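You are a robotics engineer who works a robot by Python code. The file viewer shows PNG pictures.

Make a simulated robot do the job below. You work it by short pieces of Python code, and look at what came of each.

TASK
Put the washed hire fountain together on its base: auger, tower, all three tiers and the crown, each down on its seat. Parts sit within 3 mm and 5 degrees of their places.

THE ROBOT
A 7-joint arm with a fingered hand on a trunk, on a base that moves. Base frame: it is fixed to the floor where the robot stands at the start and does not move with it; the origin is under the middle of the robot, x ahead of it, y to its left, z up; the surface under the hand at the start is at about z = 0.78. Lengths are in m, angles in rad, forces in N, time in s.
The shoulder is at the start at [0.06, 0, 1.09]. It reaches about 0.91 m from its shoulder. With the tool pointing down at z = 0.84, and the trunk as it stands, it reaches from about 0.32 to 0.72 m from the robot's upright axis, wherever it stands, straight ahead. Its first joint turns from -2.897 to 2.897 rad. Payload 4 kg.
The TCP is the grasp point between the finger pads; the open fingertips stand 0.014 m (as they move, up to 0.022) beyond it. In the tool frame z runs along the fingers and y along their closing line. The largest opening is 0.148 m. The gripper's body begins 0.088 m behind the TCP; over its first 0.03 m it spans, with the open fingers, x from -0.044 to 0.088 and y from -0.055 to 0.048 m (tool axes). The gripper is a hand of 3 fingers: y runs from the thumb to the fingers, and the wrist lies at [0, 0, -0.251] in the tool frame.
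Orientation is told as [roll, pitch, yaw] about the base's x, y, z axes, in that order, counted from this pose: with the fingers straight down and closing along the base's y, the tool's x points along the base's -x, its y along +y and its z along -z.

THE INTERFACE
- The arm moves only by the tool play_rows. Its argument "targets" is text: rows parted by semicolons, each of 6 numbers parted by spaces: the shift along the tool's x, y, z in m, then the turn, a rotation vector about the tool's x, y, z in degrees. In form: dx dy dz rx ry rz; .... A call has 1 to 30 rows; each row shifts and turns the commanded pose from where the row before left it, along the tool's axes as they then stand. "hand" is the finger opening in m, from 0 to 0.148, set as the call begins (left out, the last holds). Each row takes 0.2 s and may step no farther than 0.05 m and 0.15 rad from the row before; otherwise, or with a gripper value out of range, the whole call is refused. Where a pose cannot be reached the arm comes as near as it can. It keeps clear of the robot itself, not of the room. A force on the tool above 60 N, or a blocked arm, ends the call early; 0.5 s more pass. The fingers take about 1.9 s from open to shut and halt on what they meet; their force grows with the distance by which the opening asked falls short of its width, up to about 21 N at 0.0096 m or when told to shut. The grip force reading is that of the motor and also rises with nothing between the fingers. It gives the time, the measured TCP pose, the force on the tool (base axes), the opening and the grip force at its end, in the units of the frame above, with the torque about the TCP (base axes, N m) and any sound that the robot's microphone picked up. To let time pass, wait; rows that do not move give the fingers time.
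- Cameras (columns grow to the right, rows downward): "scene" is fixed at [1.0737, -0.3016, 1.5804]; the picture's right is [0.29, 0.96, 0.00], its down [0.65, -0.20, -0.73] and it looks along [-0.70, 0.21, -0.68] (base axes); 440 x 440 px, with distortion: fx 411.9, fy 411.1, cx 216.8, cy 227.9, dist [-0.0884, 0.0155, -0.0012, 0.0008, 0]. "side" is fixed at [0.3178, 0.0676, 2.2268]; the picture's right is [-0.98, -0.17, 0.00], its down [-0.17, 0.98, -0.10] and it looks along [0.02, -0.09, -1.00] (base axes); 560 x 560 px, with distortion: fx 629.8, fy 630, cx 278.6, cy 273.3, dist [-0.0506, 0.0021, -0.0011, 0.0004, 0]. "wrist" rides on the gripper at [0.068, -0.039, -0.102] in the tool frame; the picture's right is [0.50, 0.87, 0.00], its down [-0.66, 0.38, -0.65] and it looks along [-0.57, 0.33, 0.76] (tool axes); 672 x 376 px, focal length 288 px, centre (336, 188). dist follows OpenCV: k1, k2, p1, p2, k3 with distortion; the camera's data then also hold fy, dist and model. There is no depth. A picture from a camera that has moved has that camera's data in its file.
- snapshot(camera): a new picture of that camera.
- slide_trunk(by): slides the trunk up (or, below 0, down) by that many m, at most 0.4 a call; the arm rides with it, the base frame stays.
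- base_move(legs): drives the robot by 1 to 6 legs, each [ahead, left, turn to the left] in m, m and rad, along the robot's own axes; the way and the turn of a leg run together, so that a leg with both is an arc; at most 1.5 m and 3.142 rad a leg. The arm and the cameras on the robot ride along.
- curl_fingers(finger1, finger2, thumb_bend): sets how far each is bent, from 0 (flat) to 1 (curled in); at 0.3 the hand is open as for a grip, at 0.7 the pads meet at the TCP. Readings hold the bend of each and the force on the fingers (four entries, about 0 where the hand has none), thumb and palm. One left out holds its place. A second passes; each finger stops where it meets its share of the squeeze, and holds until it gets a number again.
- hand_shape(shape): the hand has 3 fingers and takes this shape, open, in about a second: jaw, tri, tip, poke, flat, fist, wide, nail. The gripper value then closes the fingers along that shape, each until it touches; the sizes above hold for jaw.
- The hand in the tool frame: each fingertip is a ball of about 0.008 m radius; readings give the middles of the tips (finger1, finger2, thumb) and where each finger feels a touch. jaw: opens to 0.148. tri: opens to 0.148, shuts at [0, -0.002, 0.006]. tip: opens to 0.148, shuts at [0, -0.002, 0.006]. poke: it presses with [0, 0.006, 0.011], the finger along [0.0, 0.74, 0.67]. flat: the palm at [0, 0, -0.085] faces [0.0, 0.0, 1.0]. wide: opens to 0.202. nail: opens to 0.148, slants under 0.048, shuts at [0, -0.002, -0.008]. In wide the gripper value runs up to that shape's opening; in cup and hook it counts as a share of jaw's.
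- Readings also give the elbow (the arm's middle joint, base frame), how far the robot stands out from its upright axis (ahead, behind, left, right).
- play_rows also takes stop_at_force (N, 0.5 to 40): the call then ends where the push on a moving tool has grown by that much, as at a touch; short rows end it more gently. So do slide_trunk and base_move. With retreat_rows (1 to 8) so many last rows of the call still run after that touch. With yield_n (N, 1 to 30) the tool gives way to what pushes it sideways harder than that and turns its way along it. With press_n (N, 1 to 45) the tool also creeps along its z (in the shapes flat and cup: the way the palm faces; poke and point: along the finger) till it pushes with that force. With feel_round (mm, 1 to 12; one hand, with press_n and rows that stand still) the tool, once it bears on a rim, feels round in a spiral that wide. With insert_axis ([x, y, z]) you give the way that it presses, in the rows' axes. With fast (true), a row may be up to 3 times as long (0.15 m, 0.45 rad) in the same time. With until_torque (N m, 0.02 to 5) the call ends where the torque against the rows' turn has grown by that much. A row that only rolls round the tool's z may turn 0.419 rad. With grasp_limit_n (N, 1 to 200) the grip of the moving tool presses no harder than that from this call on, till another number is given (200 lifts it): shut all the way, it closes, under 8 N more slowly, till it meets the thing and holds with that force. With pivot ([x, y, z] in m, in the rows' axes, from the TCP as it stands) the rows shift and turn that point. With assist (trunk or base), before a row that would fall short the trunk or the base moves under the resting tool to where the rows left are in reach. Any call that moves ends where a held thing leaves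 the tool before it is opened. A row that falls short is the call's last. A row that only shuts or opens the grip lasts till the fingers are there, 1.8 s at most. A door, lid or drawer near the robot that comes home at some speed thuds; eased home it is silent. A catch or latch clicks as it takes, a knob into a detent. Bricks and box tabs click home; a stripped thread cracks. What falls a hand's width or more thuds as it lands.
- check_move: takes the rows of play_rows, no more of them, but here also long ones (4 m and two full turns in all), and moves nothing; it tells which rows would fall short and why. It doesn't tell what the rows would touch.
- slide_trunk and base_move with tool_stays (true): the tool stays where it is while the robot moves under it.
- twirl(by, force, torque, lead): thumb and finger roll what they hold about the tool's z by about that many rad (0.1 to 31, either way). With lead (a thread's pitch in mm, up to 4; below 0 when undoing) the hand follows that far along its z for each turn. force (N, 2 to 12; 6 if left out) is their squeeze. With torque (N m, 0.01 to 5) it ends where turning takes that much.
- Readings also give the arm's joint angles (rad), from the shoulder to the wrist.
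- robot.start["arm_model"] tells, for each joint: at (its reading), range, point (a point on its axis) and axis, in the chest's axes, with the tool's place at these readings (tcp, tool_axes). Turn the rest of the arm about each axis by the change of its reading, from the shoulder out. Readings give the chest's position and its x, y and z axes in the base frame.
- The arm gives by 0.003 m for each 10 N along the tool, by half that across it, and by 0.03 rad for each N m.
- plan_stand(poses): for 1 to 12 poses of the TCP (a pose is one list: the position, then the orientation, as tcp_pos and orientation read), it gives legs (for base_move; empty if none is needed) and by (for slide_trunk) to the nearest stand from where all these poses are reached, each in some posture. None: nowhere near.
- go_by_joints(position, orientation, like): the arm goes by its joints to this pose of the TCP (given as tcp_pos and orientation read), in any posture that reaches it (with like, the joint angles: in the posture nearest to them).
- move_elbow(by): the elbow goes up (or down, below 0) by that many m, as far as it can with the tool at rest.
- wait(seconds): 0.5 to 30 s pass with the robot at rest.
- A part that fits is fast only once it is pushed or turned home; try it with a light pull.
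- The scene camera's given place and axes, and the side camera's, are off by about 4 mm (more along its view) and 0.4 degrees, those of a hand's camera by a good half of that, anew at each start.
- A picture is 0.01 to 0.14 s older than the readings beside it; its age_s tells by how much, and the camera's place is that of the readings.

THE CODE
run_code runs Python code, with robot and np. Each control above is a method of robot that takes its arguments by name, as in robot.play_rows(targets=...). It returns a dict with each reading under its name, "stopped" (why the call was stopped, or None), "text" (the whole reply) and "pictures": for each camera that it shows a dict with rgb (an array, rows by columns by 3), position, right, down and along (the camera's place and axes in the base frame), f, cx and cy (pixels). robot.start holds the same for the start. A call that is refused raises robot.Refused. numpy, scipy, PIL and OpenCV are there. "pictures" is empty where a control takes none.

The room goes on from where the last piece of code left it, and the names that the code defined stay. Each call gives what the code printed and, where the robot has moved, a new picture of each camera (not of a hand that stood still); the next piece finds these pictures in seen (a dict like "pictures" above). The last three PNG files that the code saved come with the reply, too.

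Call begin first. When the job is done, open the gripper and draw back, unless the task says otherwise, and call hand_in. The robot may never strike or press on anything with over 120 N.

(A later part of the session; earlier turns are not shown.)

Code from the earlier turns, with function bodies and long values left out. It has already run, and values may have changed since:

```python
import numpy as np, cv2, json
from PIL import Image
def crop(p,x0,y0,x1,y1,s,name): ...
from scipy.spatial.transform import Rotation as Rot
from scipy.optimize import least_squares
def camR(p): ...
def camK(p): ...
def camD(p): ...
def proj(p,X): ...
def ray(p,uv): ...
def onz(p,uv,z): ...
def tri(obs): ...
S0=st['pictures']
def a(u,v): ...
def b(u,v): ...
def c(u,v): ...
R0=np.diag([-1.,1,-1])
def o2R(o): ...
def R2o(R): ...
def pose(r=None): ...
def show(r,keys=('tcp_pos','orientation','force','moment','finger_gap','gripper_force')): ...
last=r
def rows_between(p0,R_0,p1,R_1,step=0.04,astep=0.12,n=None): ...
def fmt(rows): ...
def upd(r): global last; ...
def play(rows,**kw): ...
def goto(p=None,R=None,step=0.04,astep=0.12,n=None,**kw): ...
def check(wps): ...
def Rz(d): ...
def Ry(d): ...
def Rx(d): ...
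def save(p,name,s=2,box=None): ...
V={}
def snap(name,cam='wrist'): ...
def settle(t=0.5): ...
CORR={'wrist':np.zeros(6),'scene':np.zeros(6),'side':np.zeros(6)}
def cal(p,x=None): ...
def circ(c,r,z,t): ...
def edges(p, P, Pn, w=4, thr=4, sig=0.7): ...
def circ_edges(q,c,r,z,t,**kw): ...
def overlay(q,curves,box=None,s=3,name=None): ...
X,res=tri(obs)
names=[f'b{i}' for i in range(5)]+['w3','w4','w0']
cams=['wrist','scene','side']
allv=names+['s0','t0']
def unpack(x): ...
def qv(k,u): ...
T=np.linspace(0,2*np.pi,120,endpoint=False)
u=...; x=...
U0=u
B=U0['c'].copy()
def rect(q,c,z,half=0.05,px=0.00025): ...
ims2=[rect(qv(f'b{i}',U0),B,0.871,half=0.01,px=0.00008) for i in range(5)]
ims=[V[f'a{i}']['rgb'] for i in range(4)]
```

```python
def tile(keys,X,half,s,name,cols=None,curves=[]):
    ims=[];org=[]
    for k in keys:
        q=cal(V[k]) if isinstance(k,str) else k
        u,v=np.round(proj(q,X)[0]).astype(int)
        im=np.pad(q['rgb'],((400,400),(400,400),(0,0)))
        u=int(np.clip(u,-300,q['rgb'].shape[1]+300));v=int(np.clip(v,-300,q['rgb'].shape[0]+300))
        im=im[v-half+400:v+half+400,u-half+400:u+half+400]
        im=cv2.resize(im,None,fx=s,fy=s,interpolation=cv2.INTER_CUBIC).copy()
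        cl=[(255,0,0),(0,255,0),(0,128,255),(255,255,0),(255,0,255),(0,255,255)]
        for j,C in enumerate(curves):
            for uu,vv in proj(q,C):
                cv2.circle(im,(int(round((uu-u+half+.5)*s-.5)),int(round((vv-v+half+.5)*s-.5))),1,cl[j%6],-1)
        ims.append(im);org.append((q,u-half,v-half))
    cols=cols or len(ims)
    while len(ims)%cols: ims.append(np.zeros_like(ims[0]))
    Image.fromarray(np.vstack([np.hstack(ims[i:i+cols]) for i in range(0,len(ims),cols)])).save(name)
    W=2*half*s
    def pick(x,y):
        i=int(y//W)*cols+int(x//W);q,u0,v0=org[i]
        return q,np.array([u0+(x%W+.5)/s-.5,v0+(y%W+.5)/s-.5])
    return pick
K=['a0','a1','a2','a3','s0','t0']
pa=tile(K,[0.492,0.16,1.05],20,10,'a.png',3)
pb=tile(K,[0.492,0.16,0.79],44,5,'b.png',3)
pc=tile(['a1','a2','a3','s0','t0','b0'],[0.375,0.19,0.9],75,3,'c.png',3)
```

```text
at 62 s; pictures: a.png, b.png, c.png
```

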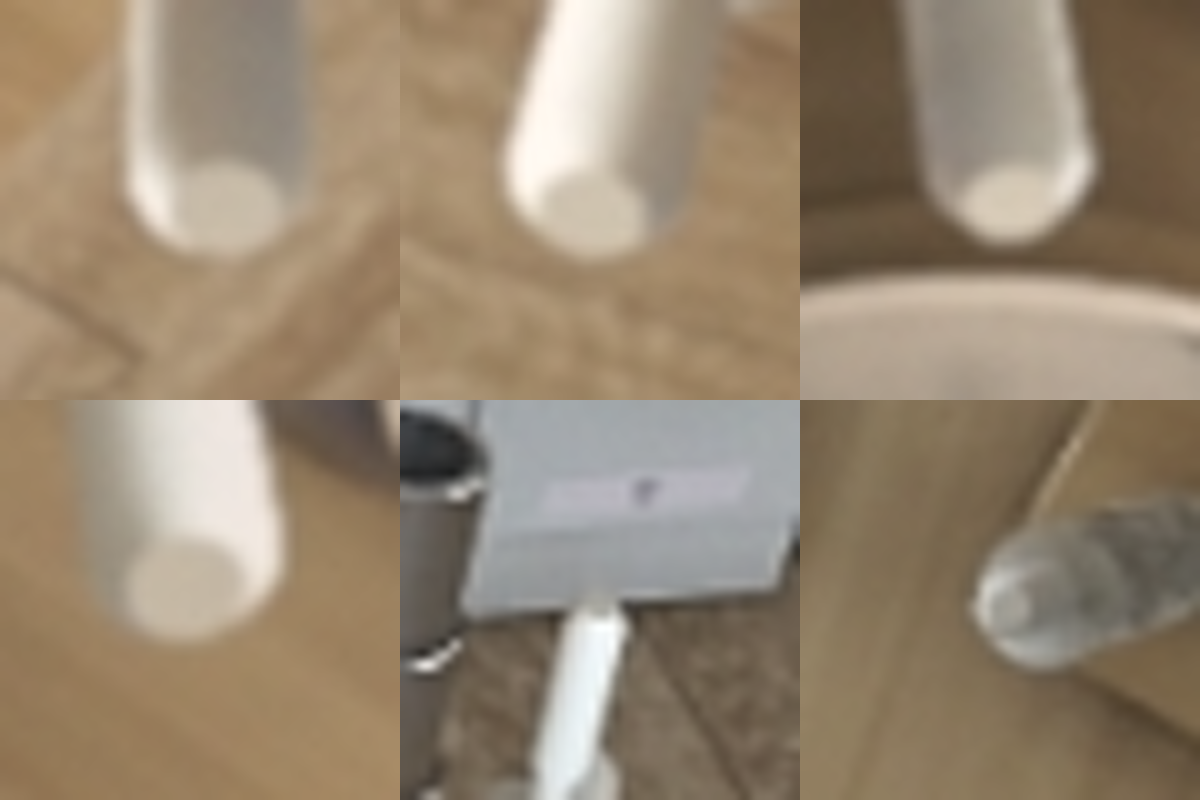

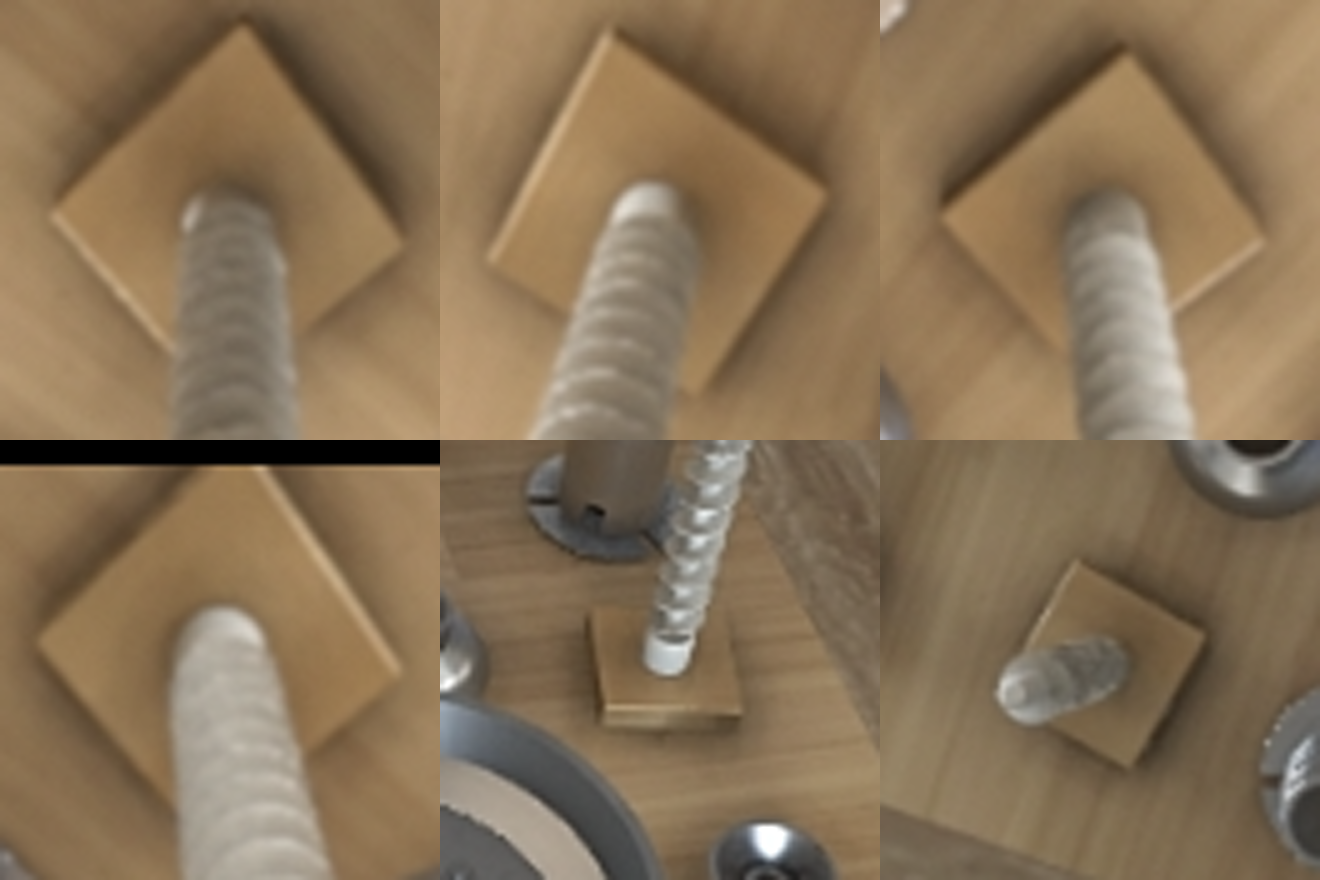

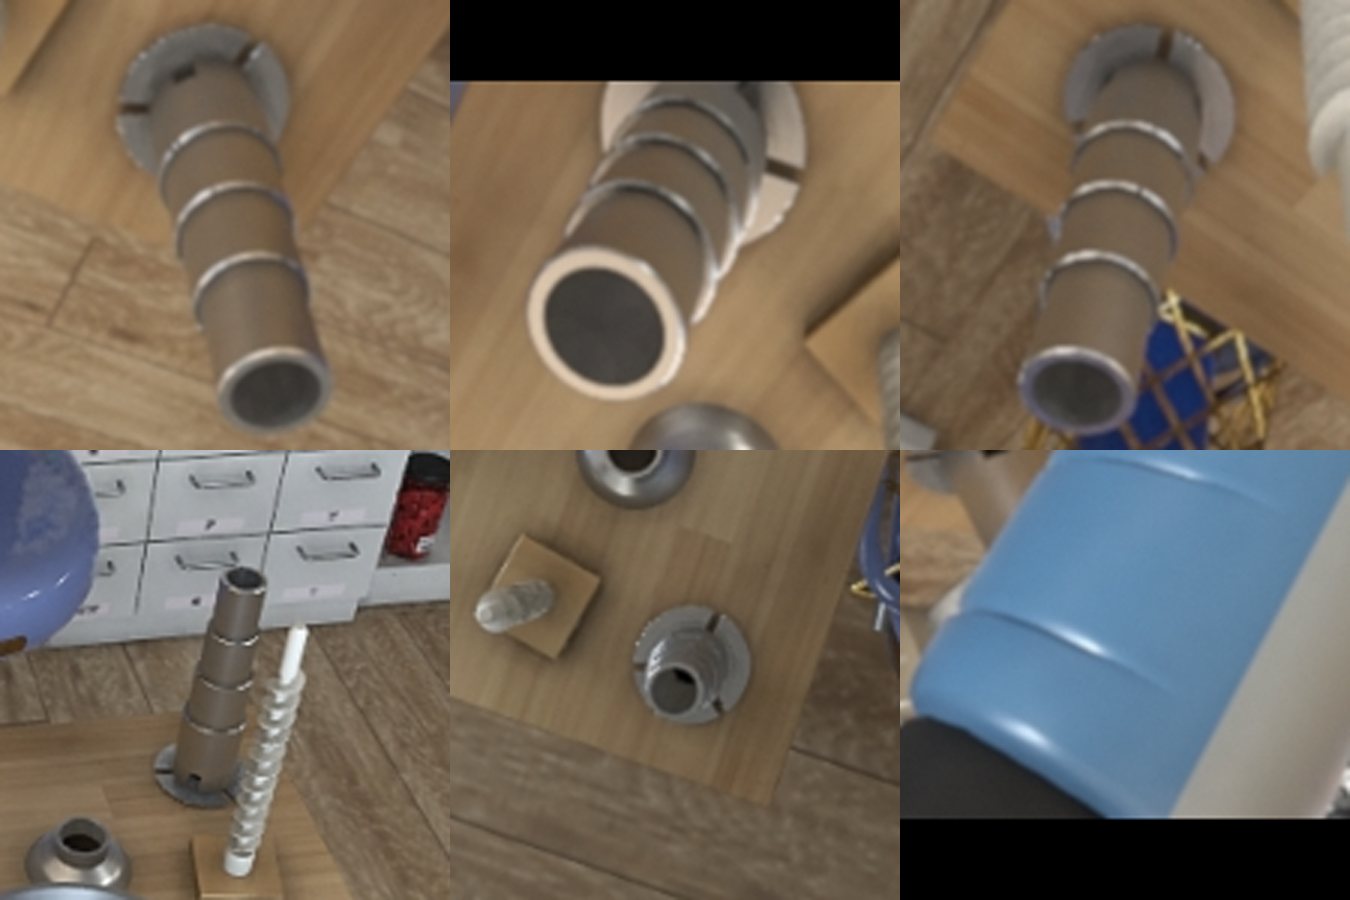

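```python
tipo=[pa(227,208),pa(593,215),pa(1011,205),pa(186,589),pa(599,603),pa(1011,605)]
TIP,_=tri(tipo[:4]);print('tip',TIP,[np.round(proj(q,TIP)[0]-uv,1) for q,uv in tipo])
pts=[(243,22),(51,215),(405,245),(612,28),(827,193),(487,262),(698,392),(1128,50),(942,218),(1265,243),(37,643),(402,672),(602,708),(742,708),(592,612),(1080,561),(1204,633),(1130,768)]
P=np.array([onz(*pb(*q),0.787) for q in pts]);ang=np.degrees(np.arctan2(P[:,1]-0.16,P[:,0]-0.492))
grp={}
for q,a_ in zip(pts,ang): grp.setdefault(int(round((a_-25)/90))%4,[]).append(pb(*q))
CO={}
for g,o in sorted(grp.items()):
    w=[x_ for x_ in o if x_[0]['cam']=='wrist'];X,_=tri(w);CO[g]=X
    print(g,X,len(w),[(q['cam'][:2],np.round(proj(q,X)[0]-uv,1)) for q,uv in o])
Cc=np.mean(list(CO.values()),0);print(Cc,[np.degrees(np.arctan2(*(X-Cc)[1::-1])) for X in CO.values()])
two=[pc(276,391),pc(604,325),pc(1077,393),pc(243,579),pc(673,693)]
TT,_=tri(two[:3]);print('tower top',TT,[np.round(proj(q,TT)[0]-uv,1) for q,uv in two])
```

```text
tip [0.4921 0.1613 1.0497] [array([-0.7,  0.6]), array([0.8, 0.1]), array([ 0.7, -1. ]), array([0.6, 0.7]), array([ 0.9, -0.1]), array([-0.9,  0.7])]
0 [0.5369 0.1816 0.7952] 2 [('wr', array([ 0.4, -0.1])), ('wr', array([0.4, 0.1])), ('sc', array([0.5, 0.4]))]
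1 [0.4718 0.2055 0.7929] 4 [('wr', array([-0.7, -0.4])), ('wr', array([0.4, 0.6])), ('wr', array([0.2, 0.2])), ('wr', array([-0.3, -0.5])), ('si', array([-0.5,  0.8]))]
2 [0.449  0.1401 0.7944] 3 [('wr', array([-0.8,  0.8])), ('wr', array([0.5, 0.2])), ('wr', array([-0.2, -0.4])), ('sc', array([-0.4, -1.5])), ('si', array([-0.2,  0.9]))]
3 [0.5137 0.1173 0.7911] 3 [('wr', array([-0.8, -0.7])), ('wr', array([-0.5,  0.7])), ('wr', array([-0.3, -0.1])), ('sc', array([0.6, 0.5])), ('si', array([-1.3,  0.2]))]
[0.4928 0.1611 0.7934] [np.float64(24.929781925772787), np.float64(115.38846482339763), np.float64(-154.36086692647746), np.float64(-64.57917787314312)]
tower top [0.37   0.1917 0.9998] [array([0.6, 0.1]), array([ 0.9, -0.2]), array([0.2, 0.1]), array([ 0.6, -0.5]), array([ 0.1, -0.3])]
at 62 s; pictures: none, as the robot has not moved
```

```python
def servo(p,R,tol=0.0006,atol=0.003,n=3,**kw):
    for i in range(n):
        settle();p0,R_0=pose()
        if np.linalg.norm(p0-p)<tol and np.linalg.norm(Rot.from_matrix(R_0.T@R).as_rotvec())<atol: break
        goto(p,R,**kw)
    else: settle()
    return last
A=np.array([0.4923,0.1612])
goto([0.49,0.16,1.11],Rz(-90)@R0,astep=0.14);goto([A[0],A[1],1.10],R0,astep=0.14)
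upd(robot.hand_shape(shape='tri'))
play([np.zeros(6)]*5,hand=0.05);show(last);print(last['fingertips'])
servo(np.r_[A,1.08],R0);show(last)
goto(np.r_[A,1.032],R0,step=0.015);servo(np.r_[A,1.032],R0);show(last);print(last['fingertips'],last['finger forces'])
snap('g0');snap('g0s','scene')
tile(['g0'],[A[0],A[1],1.026],100,4,'a.png',curves=[circ(A,0.006,1.026,T),circ(A,0.006,1.046,T)])
tile(['g0s'],[A[0],A[1],1.026],70,6,'b.png');
```

```text
tcp_pos=[0.4907, 0.1609, 1.1013] | orientation=[0.003, -0.001, -0.004] | force=[-0.5, -0.4, -0.3] | moment=[0.02, 0.0, -0.05] | finger_gap=0.0493 | gripper_force=0.1 | stopped= None
[[0.0282, 0.0157, 0.0056], [-0.0276, 0.016, 0.0061], [0.0003, -0.0328, 0.0064]]
tcp_pos=[0.4916, 0.1615, 1.0816] | orientation=[0.001, 0.0, -0.003] | force=[0.6, 1.0, 0.4] | moment=[0.0, -0.03, -0.01] | finger_gap=0.0495 | gripper_force=0.2 | stopped= None
tcp_pos=[0.4921, 0.1616, 1.0308] | orientation=[-0.002, -0.002, 0.003] | force=[0.6, -0.9, -1.5] | moment=[0.0, 0.04, 0.03] | finger_gap=0.0495 | gripper_force=0.1 | stopped= None
[[0.0294, 0.0172, 0.006], [-0.0276, 0.016, 0.0061], [0.0003, -0.0328, 0.0064]] [0.0, 0.1, 0.1, 0.0, 0.1, 0.0]
at 80 s; pictures: scene, wrist, side, a.png, b.png
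```

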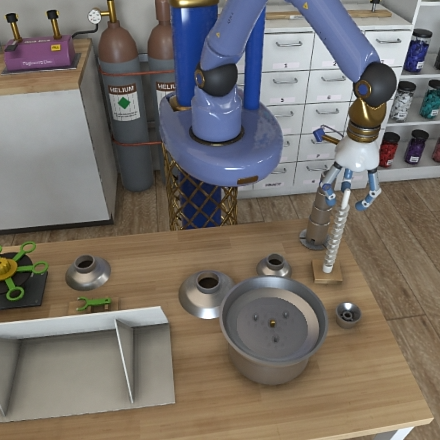

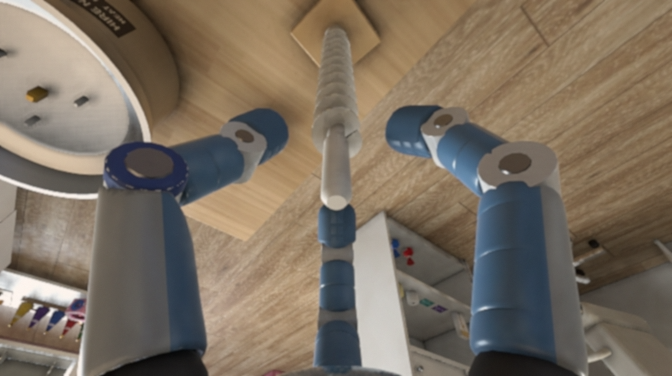

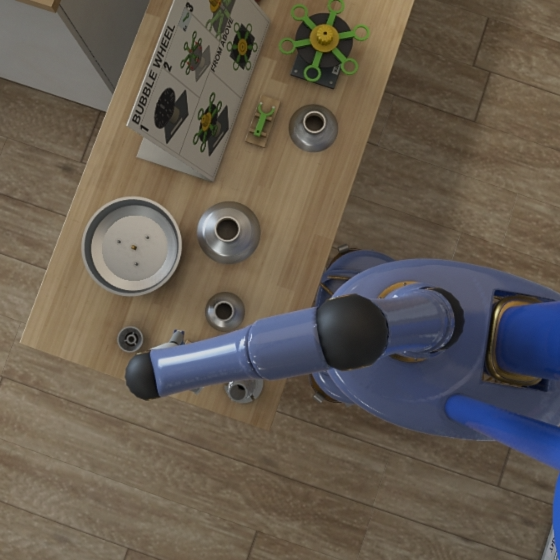

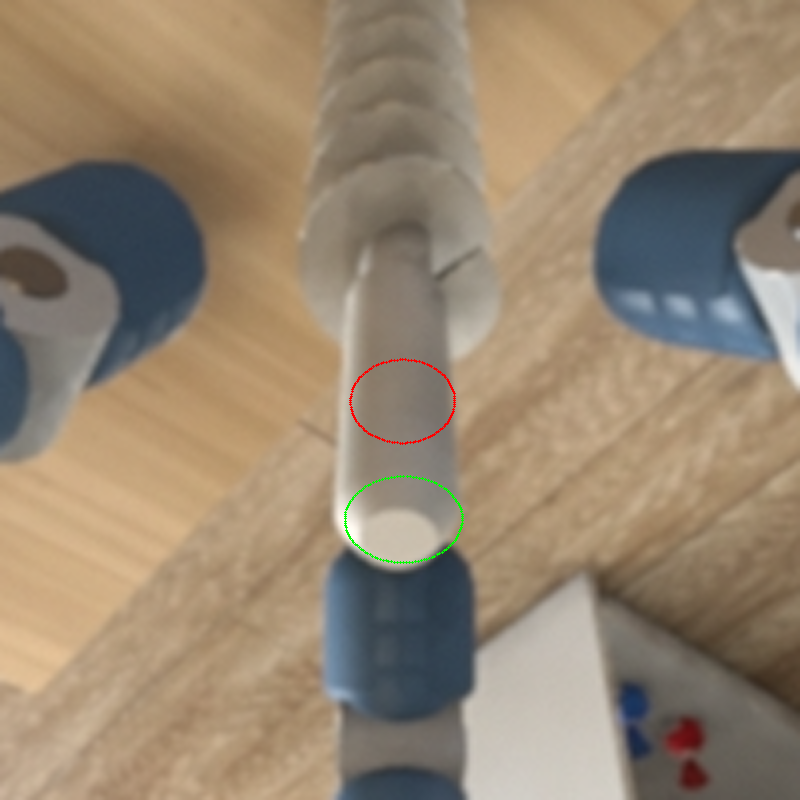

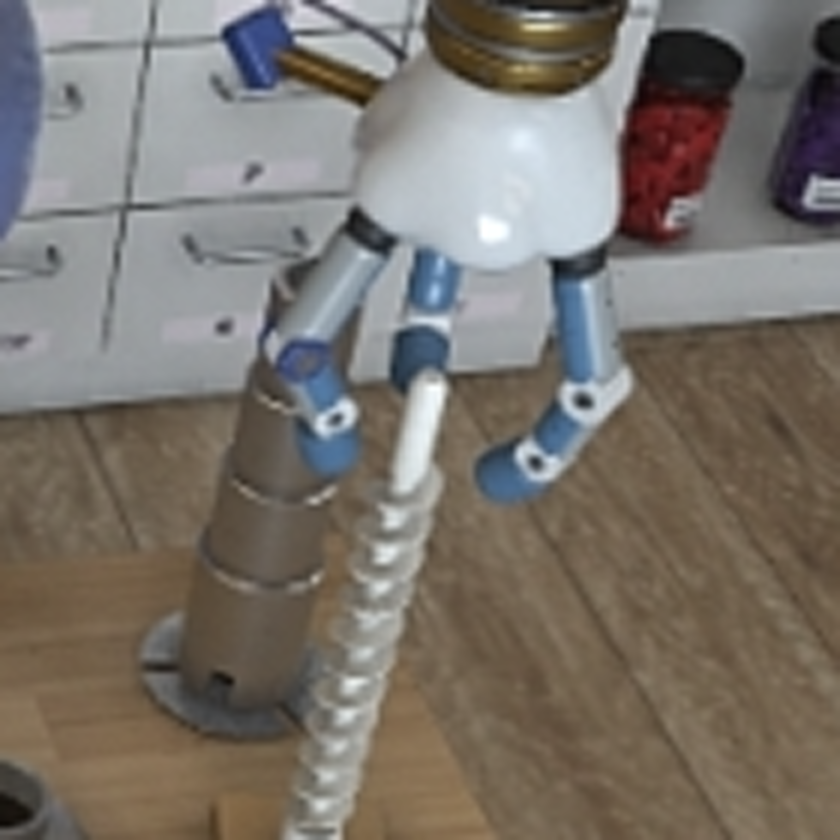

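```python
def Z(n=1): return [np.zeros(6)]*n
def showf(r=None):
    r=r or last;show(r);print('   ',r['fingertips'],r['finger forces'],[ (k,r[k]) for k in r if 'touch' in k or 'sound' in k or 'mean' in k])
play(Z(3),hand=0.02);play(Z(8),hand=0.0,grasp_limit_n=15);showf()
snap('g1')
p0,_=pose()
goto(p0+[0,0,0.006],R0,step=0.002);settle();showf()
goto(p0+[0,0,0.03],R0,step=0.004);settle(1);showf()
snap('g2');snap('g2s','scene')
Image.fromarray(np.vstack([cv2.resize(V[k]['rgb'][0:250,186:486],None,fx=3,fy=3,interpolation=cv2.INTER_CUBIC) for k in('g1','g2')])).save('a.png')
tile(['g2s'],[A[0],A[1],0.81],30,12,'b.png');
```

```text
tcp_pos=[0.4922, 0.1616, 1.0307] | orientation=[-0.002, -0.002, 0.003] | force=[0.1, 0.0, 0.0] | moment=[-0.05, 0.0, 0.02] | finger_gap=0.0083 | gripper_force=15.0 | stopped= None
    [[0.0099, 0.0065, 0.0058], [-0.0099, 0.0058, 0.0054], [0.0, -0.0117, 0.0045]] [13.9, 13.8, 0.0, 0.0, 14.0, 0.1] [('mean force', [0.08, 0.04, 0.1]), ('touch', [[0.0061, 0.0032, 0.0054], [-0.0051, 0.0033, 0.0058], [0.0, -0.0056, 0.0047]])]
tcp_pos=[0.4922, 0.1612, 1.0377] | orientation=[0.005, 0.002, -0.003] | force=[-0.1, 0.1, -0.1] | moment=[-0.02, -0.01, 0.01] | finger_gap=0.0083 | gripper_force=15.4 | stopped= None
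    [[0.0099, 0.0065, 0.0058], [-0.0099, 0.0058, 0.0054], [0.0, -0.0117, 0.0045]] [14.0, 13.8, 0.0, 0.0, 14.1, 0.0] [('mean force', [-0.17, 0.4, -0.44]), ('touch', [[0.0065, 0.003, 0.0063], [-0.005, 0.0028, 0.0068], [0.0002, -0.0055, 0.0052]])]
tcp_pos=[0.4918, 0.1626, 1.0607] | orientation=[0.005, 0.002, -0.003] | force=[0.7, 0.3, -0.6] | moment=[0.01, 0.0, 0.02] | finger_gap=0.0083 | gripper_force=15.1 | stopped= None
    [[0.0099, 0.0065, 0.0058], [-0.0099, 0.0058, 0.0054], [0.0, -0.0117, 0.0045]] [13.9, 14.0, 0.0, 0.0, 13.8, 0.0] [('mean force', [-0.22, -0.06, -0.47]), ('touch', [[0.0054, 0.0031, 0.0072], [-0.0048, 0.0036, 0.0057], [0.0004, -0.007, 0.0049]])]
at 89 s; pictures: scene, wrist, side, a.png, b.png
```

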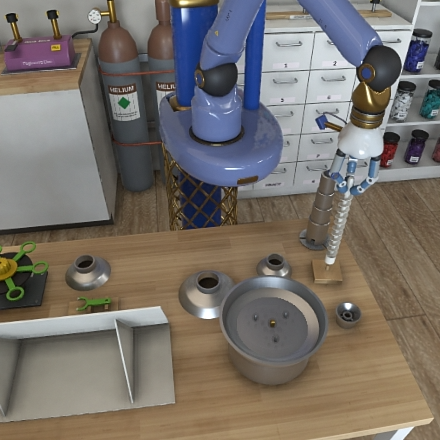

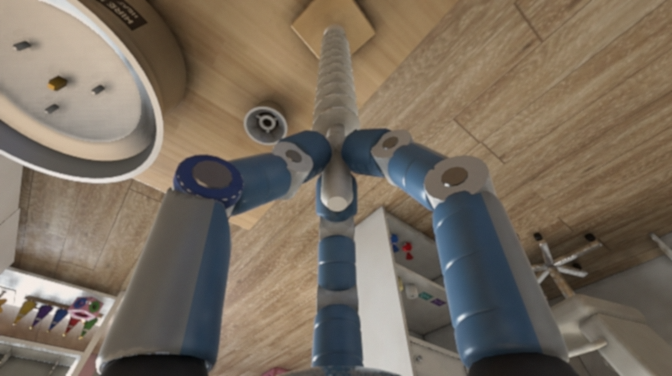

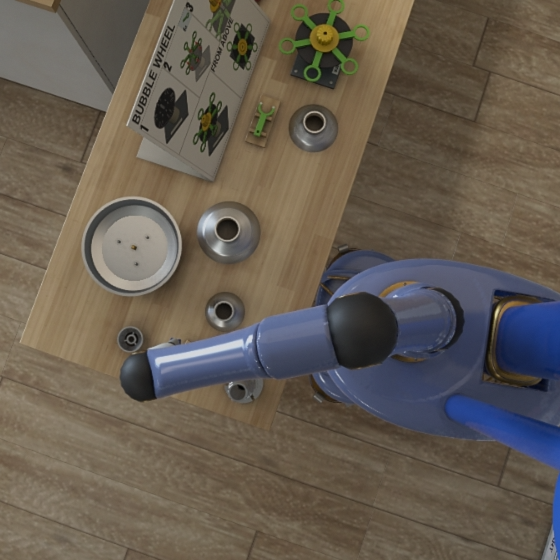

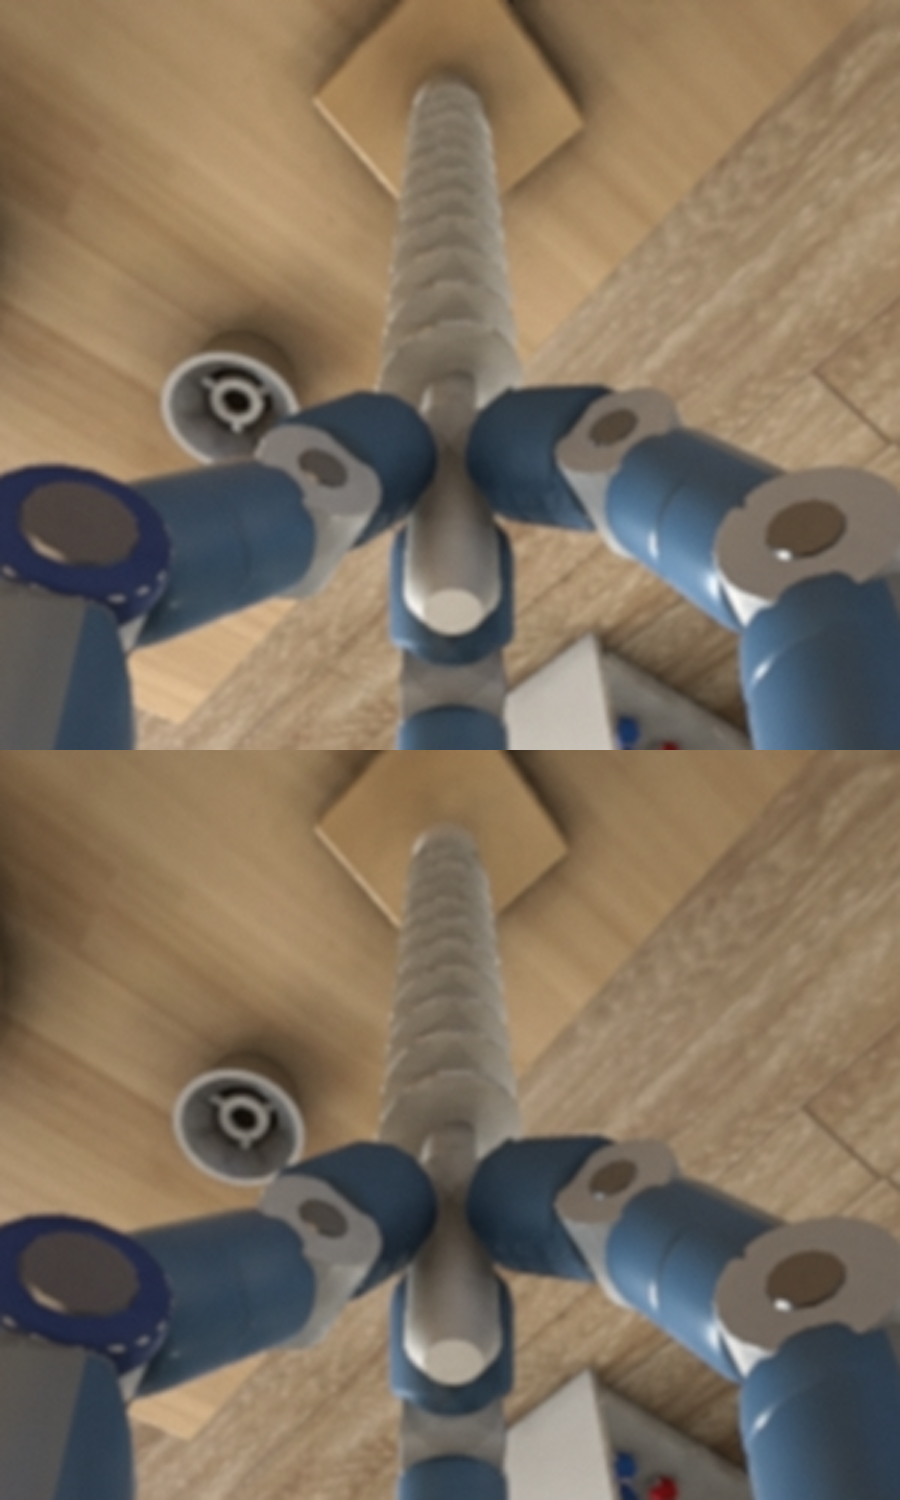

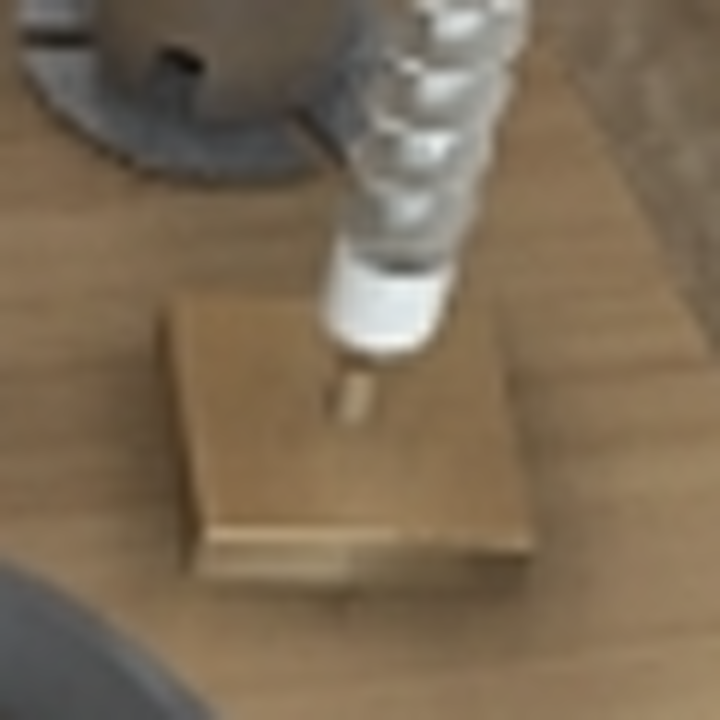

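```python
goto([0.492,0.161,1.09],R0,step=0.01)
goto([0.50,0.12,1.09],R0,step=0.01);settle();snap('g3')
goto([0.45,0.12,1.09],R0,step=0.01);settle();snap('g4');showf()
tile(['g3','g4'],[0.4928,0.1611,0.80],20,14,'a.png')
check([([0.50,0.10,1.16],R0),([0.57,0.01,1.16],Rz(8)@R0),([B[0],B[1],1.14],Rz(8)@R0),([B[0],B[1],1.135],Rz(-40)@R0),([B[0],B[1],1.135],Rz(55)@R0)])
```

```text
tcp_pos=[0.4493, 0.1182, 1.092] | orientation=[0.003, 0.0, -0.003] | force=[-0.2, 0.5, 0.2] | moment=[0.01, -0.03, 0.0] | finger_gap=0.0085 | gripper_force=15.2 | stopped= None
    [[0.0099, 0.0065, 0.0058], [-0.0086, 0.0055, 0.0059], [0.0, -0.0117, 0.0045]] [14.7, 14.4, 0.0, 0.0, 12.9, 0.1] [('mean force', [0.2, -0.38, -0.33]), ('touch', [[0.0052, 0.0032, 0.006], [-0.0042, 0.0041, 0.0061], [-0.0003, -0.0059, 0.0057]])]
every row is in reach
fingertips at the last pose, as now bent (base frame): [[0.643, -0.066, 1.13], [0.653, -0.05, 1.13], [0.662, -0.067, 1.131]]
at 94 s; pictures: scene, wrist, side, a.png
```

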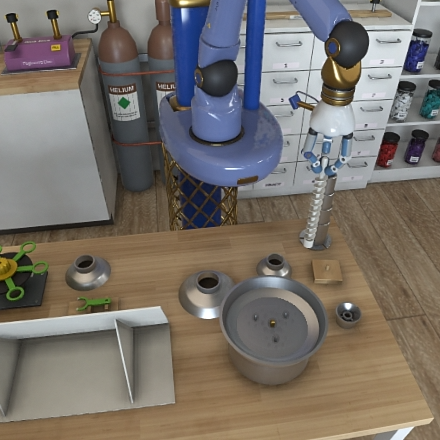

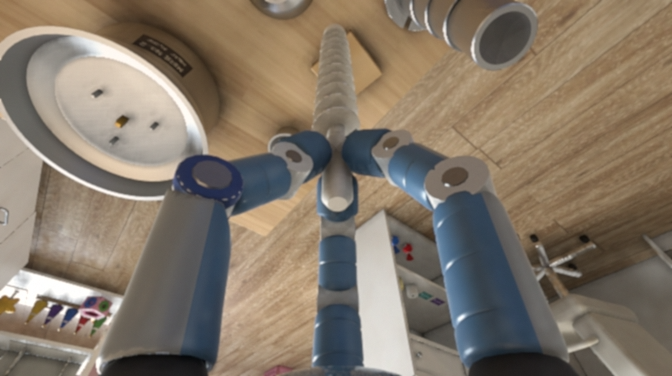

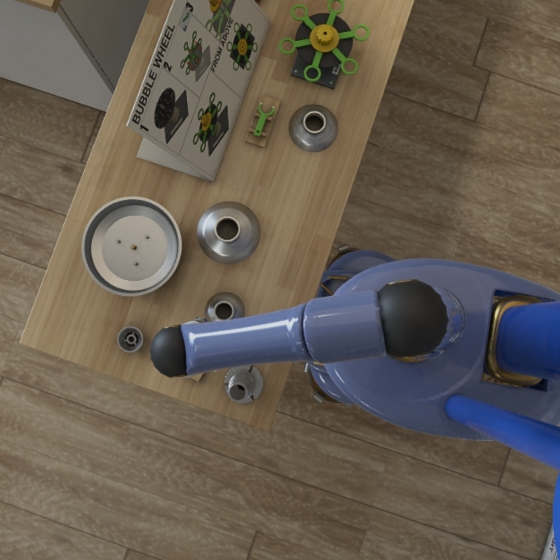

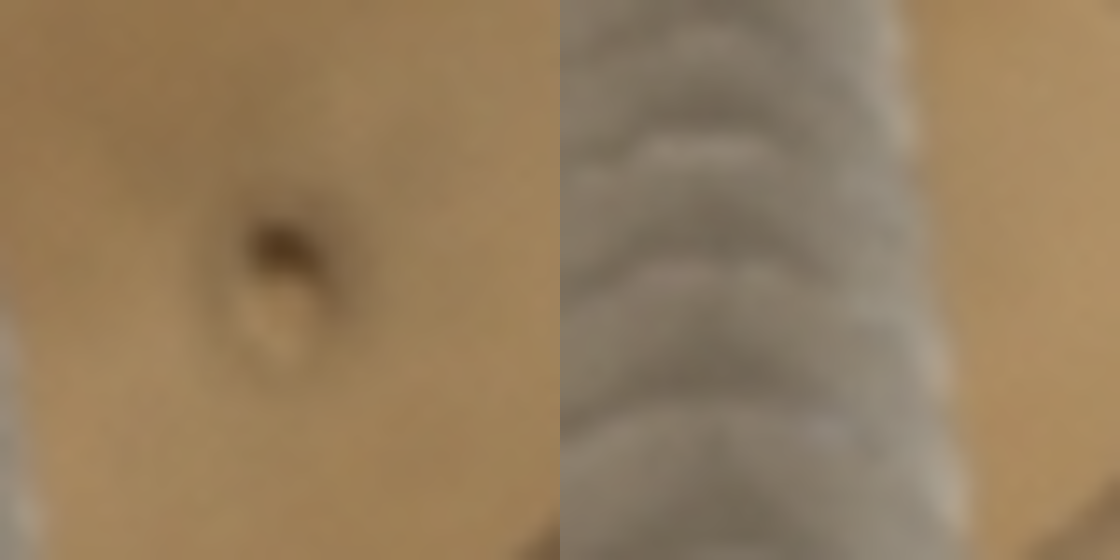

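```python
RA=Rz(8.2)@R0
goto([0.50,0.08,1.165],R0,step=0.015)
goto([0.58,0.0,1.16],RA,step=0.015)
goto([B[0]-0.01,B[1]+0.01,1.145],RA,step=0.012)
goto([B[0],B[1],1.133],RA,step=0.006)
servo(np.r_[B,1.133],RA);showf();print(last['joint angles'])
snap('g5');snap('g5s','scene');snap('g5t','side')
zb=pose()[0][2]-0.2377
pk=tile(['g5'],[B[0],B[1],0.885],40,10,'a.png',curves=[circ(B,0.0105,zb,T),circ(B,0.0719,0.871,T)]+[circ(B+0.036*np.array([np.cos(a_),np.sin(a_)]),0.0025,0.871,T[::6]) for a_ in np.radians([-11.55,108.45,228.45])])
pk2=tile(['g5s'],[B[0],B[1],0.89],25,16,'b.png',curves=[circ(B,0.0105,zb,T[::3]),circ(B,0.004,0.887,T[::10])])
```

```text
tcp_pos=[0.6519, -0.0623, 1.1319] | orientation=[-0.004, -0.003, 0.147] | force=[0.4, -0.3, 0.4] | moment=[0.0, 0.02, 0.0] | finger_gap=0.0088 | gripper_force=15.3 | stopped= None
    [[0.01, 0.0048, 0.0058], [-0.0102, 0.0049, 0.0046], [0.0002, -0.0116, 0.005]] [14.0, 14.0, 0.1, 0.0, 13.8, 0.0] [('mean force', [-0.39, 0.24, -0.3]), ('touch', [[0.0047, 0.0036, 0.0057], [-0.0049, 0.0028, 0.0058], [-0.0003, -0.006, 0.0051]])]
[0.122, 0.815, 0.044, 0.78, -0.033, 1.545, -1.81]
at 104 s; pictures: scene, wrist, side, a.png, b.png
```

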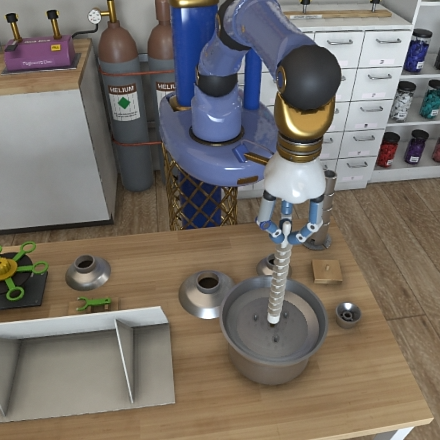

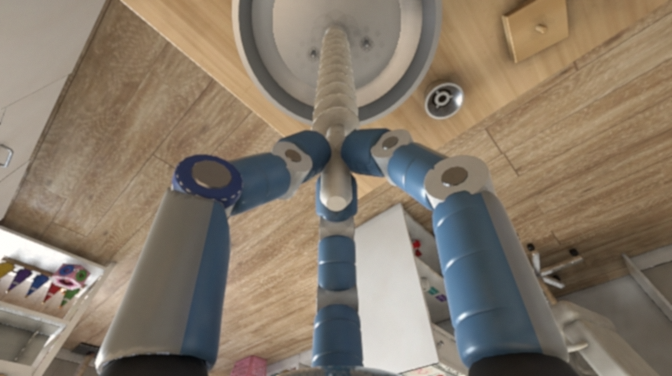

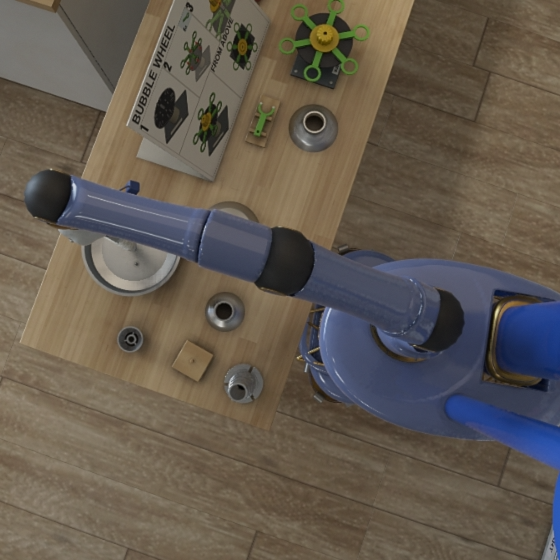

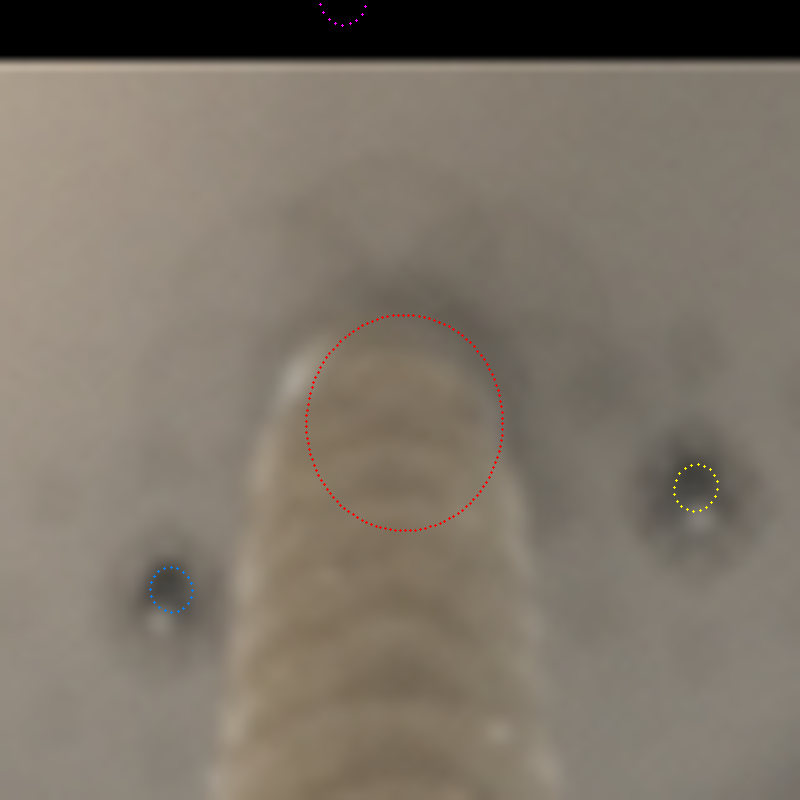

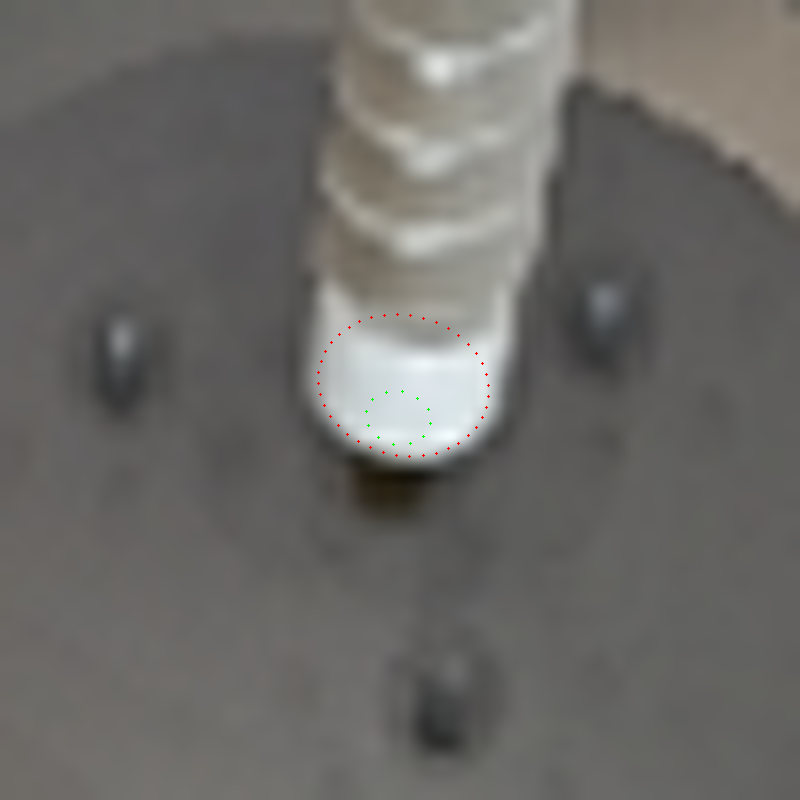

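```python
def shift(d,n=1,**kw):
    _,R=pose();d=R.T@np.array(d,float)/n
    return play([np.r_[d,0,0,0]]*n,**kw)
shift([-0.0005,0.0006,-0.004],2);settle();showf()
for i in range(4):
    r=shift([0,0,-0.005],5,stop_at_force=3);showf()
    if r['stopped']:break
settle();showf()
snap('g6');snap('g6s','scene')
zb=pose()[0][2]-0.2377;print(zb)
pk2=tile(['g6s'],[B[0],B[1],0.89],25,16,'b.png',curves=[circ(B,0.0105,zb,T[::3]),circ(B,0.0105,0.871,T[::3])])
```

```text
tcp_pos=[0.6524, -0.0619, 1.1278] | orientation=[-0.004, -0.003, 0.149] | force=[0.7, -0.4, -0.2] | moment=[-0.02, -0.01, -0.04] | finger_gap=0.0088 | gripper_force=15.2 | stopped= None
    [[0.01, 0.0048, 0.0058], [-0.0102, 0.0049, 0.0046], [0.0002, -0.0116, 0.005]] [14.0, 13.9, 0.0, 0.0, 13.8, 0.1] [('mean force', [-0.08, 0.17, -0.85]), ('touch', [[0.0053, 0.0032, 0.006], [-0.0051, 0.003, 0.0049], [-0.0002, -0.0075, 0.0054]])]
tcp_pos=[0.6526, -0.0615, 1.1227] | orientation=[-0.004, -0.003, 0.149] | force=[-0.1, 0.1, -0.1] | moment=[-0.03, -0.03, -0.01] | finger_gap=0.0088 | gripper_force=14.7 | stopped= None
    [[0.01, 0.0048, 0.0058], [-0.0102, 0.0049, 0.0046], [0.0002, -0.0116, 0.005]] [14.0, 13.8, 0.0, 0.1, 13.8, 0.1] [('touch', [[0.005, 0.0031, 0.006], [-0.0042, 0.0032, 0.0059], [0.0004, -0.0064, 0.0045]])]
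tcp_pos=[0.6517, -0.0624, 1.1179] | orientation=[-0.004, -0.001, 0.149] | force=[0.2, 0.9, 0.0] | moment=[0.0, 0.02, 0.01] | finger_gap=0.0087 | gripper_force=14.8 | stopped= None
    [[0.0099, 0.0064, 0.0059], [-0.0102, 0.0049, 0.0046], [0.0002, -0.0116, 0.005]] [13.9, 14.1, 0.0, 0.1, 13.5, 0.0] [('touch', [[0.0045, 0.0031, 0.0057], [-0.0048, 0.0025, 0.0041], [-0.0001, -0.0074, 0.005]])]
tcp_pos=[0.6505, -0.0618, 1.1144] | orientation=[-0.004, -0.003, 0.149] | force=[-0.5, 0.0, 0.8] | moment=[0.01, 0.0, 0.02] | finger_gap=0.0087 | gripper_force=15.1 | stopped= None
    [[0.0099, 0.0064, 0.0059], [-0.0102, 0.0049, 0.0046], [0.0002, -0.0116, 0.005]] [13.8, 14.0, 0.0, 0.1, 13.4, 0.0] [('touch', [[0.0044, 0.0021, 0.0063], [-0.0044, 0.0031, 0.0055], [-0.0006, -0.0071, 0.0048]])]
tcp_pos=[0.6512, -0.0613, 1.1095] | orientation=[-0.004, -0.003, 0.149] | force=[-0.3, -1.1, -0.2] | moment=[-0.01, 0.03, -0.02] | finger_gap=0.0087 | gripper_force=15.1 | stopped= None
    [[0.0099, 0.0064, 0.0059], [-0.0102, 0.0049, 0.0046], [0.0002, -0.0116, 0.005]] [13.9, 14.1, 0.1, 0.0, 13.4, 0.0] [('touch', [[0.0051, 0.0035, 0.0066], [-0.0051, 0.0029, 0.0053], [-0.0006, -0.0074, 0.0049]])]
tcp_pos=[0.6526, -0.0612, 1.1075] | orientation=[-0.004, -0.003, 0.149] | force=[0.6, 0.0, -1.2] | moment=[0.0, -0.02, -0.01] | finger_gap=0.0087 | gripper_force=15.2 | stopped= None
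    [[0.0099, 0.0064, 0.0059], [-0.0102, 0.0049, 0.0046], [0.0002, -0.0116, 0.005]] [13.9, 14.1, 0.0, 0.0, 13.4, 0.0] [('mean force', [-0.19, -0.03, -0.57]), ('touch', [[0.0048, 0.0021, 0.0056], [-0.0043, 0.0028, 0.0048], [0.0004, -0.0067, 0.0045]])]
0.8697999999999999
at 111 s; pictures: scene, wrist, side, b.png
```

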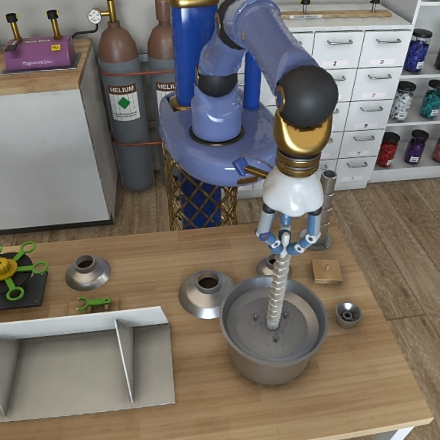

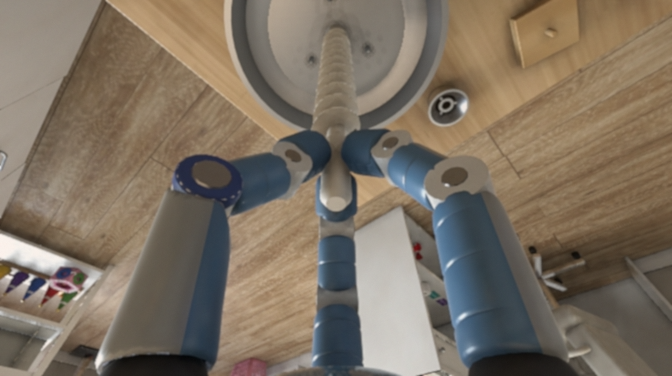

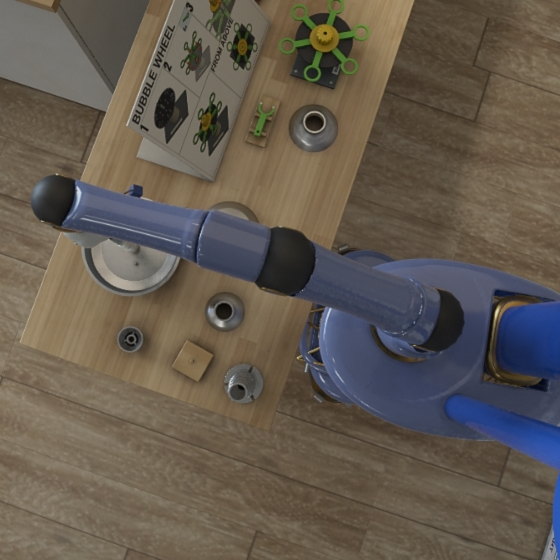

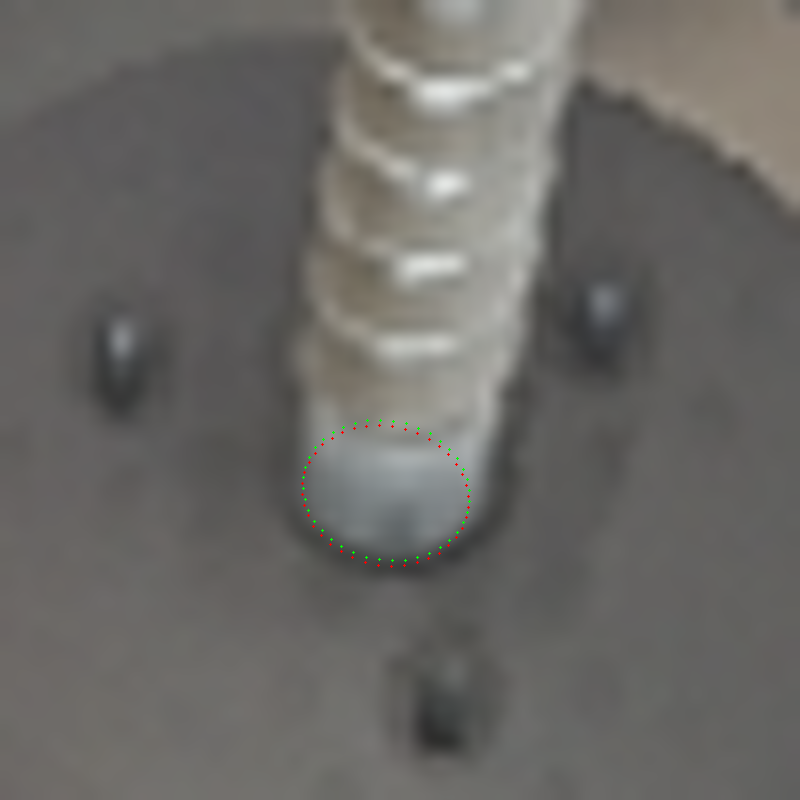

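```python
r=shift([0,0,-0.004],10,stop_at_force=2.5);showf()
settle(1);showf();print(pose()[0][2]-0.2377)
snap('g7');snap('g7s','scene')
Image.fromarray(np.hstack([cv2.resize(V[k]['rgb'][0:250,256:416],None,fx=3,fy=3,interpolation=cv2.INTER_CUBIC) for k in('g1','g7')])).save('a.png')
```

```text
STOPPED stopped in row 10: the force on the tool changed by as much as was asked; the commanded pose now lies on the row's line, as far along as the tool got
tcp_pos=[0.6519, -0.0609, 1.1059] | orientation=[-0.004, -0.003, 0.149] | force=[0.3, 0.5, 0.9] | moment=[0.01, -0.01, -0.01] | finger_gap=0.0088 | gripper_force=15.2 | stopped= stopped in row 10: the force on the tool changed by as much as was asked; the commanded pose now lies on the row's line, as far along as the tool got
    [[0.0099, 0.0064, 0.0059], [-0.0102, 0.0049, 0.0046], [0.0002, -0.0116, 0.005]] [14.1, 14.4, 0.0, 0.0, 13.7, 0.0] [('touch', [[0.0052, 0.0031, 0.0061], [-0.0048, 0.0032, 0.0045], [0.0005, -0.0075, 0.0058]])]
tcp_pos=[0.6519, -0.0609, 1.1059] | orientation=[-0.004, -0.003, 0.149] | force=[-0.6, -0.1, 1.1] | moment=[-0.02, 0.0, -0.04] | finger_gap=0.0088 | gripper_force=15.0 | stopped= None
    [[0.0099, 0.0064, 0.0059], [-0.0102, 0.0049, 0.0046], [0.0002, -0.0116, 0.005]] [14.2, 14.5, 0.1, 0.1, 13.7, 0.1] [('mean force', [-0.37, 0.46, 1.32]), ('touch', [[0.0052, 0.0029, 0.0059], [-0.005, 0.0026, 0.0052], [-0.0003, -0.0071, 0.0053]])]
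0.8682000000000001
at 115 s; pictures: scene, wrist, side, a.png
```

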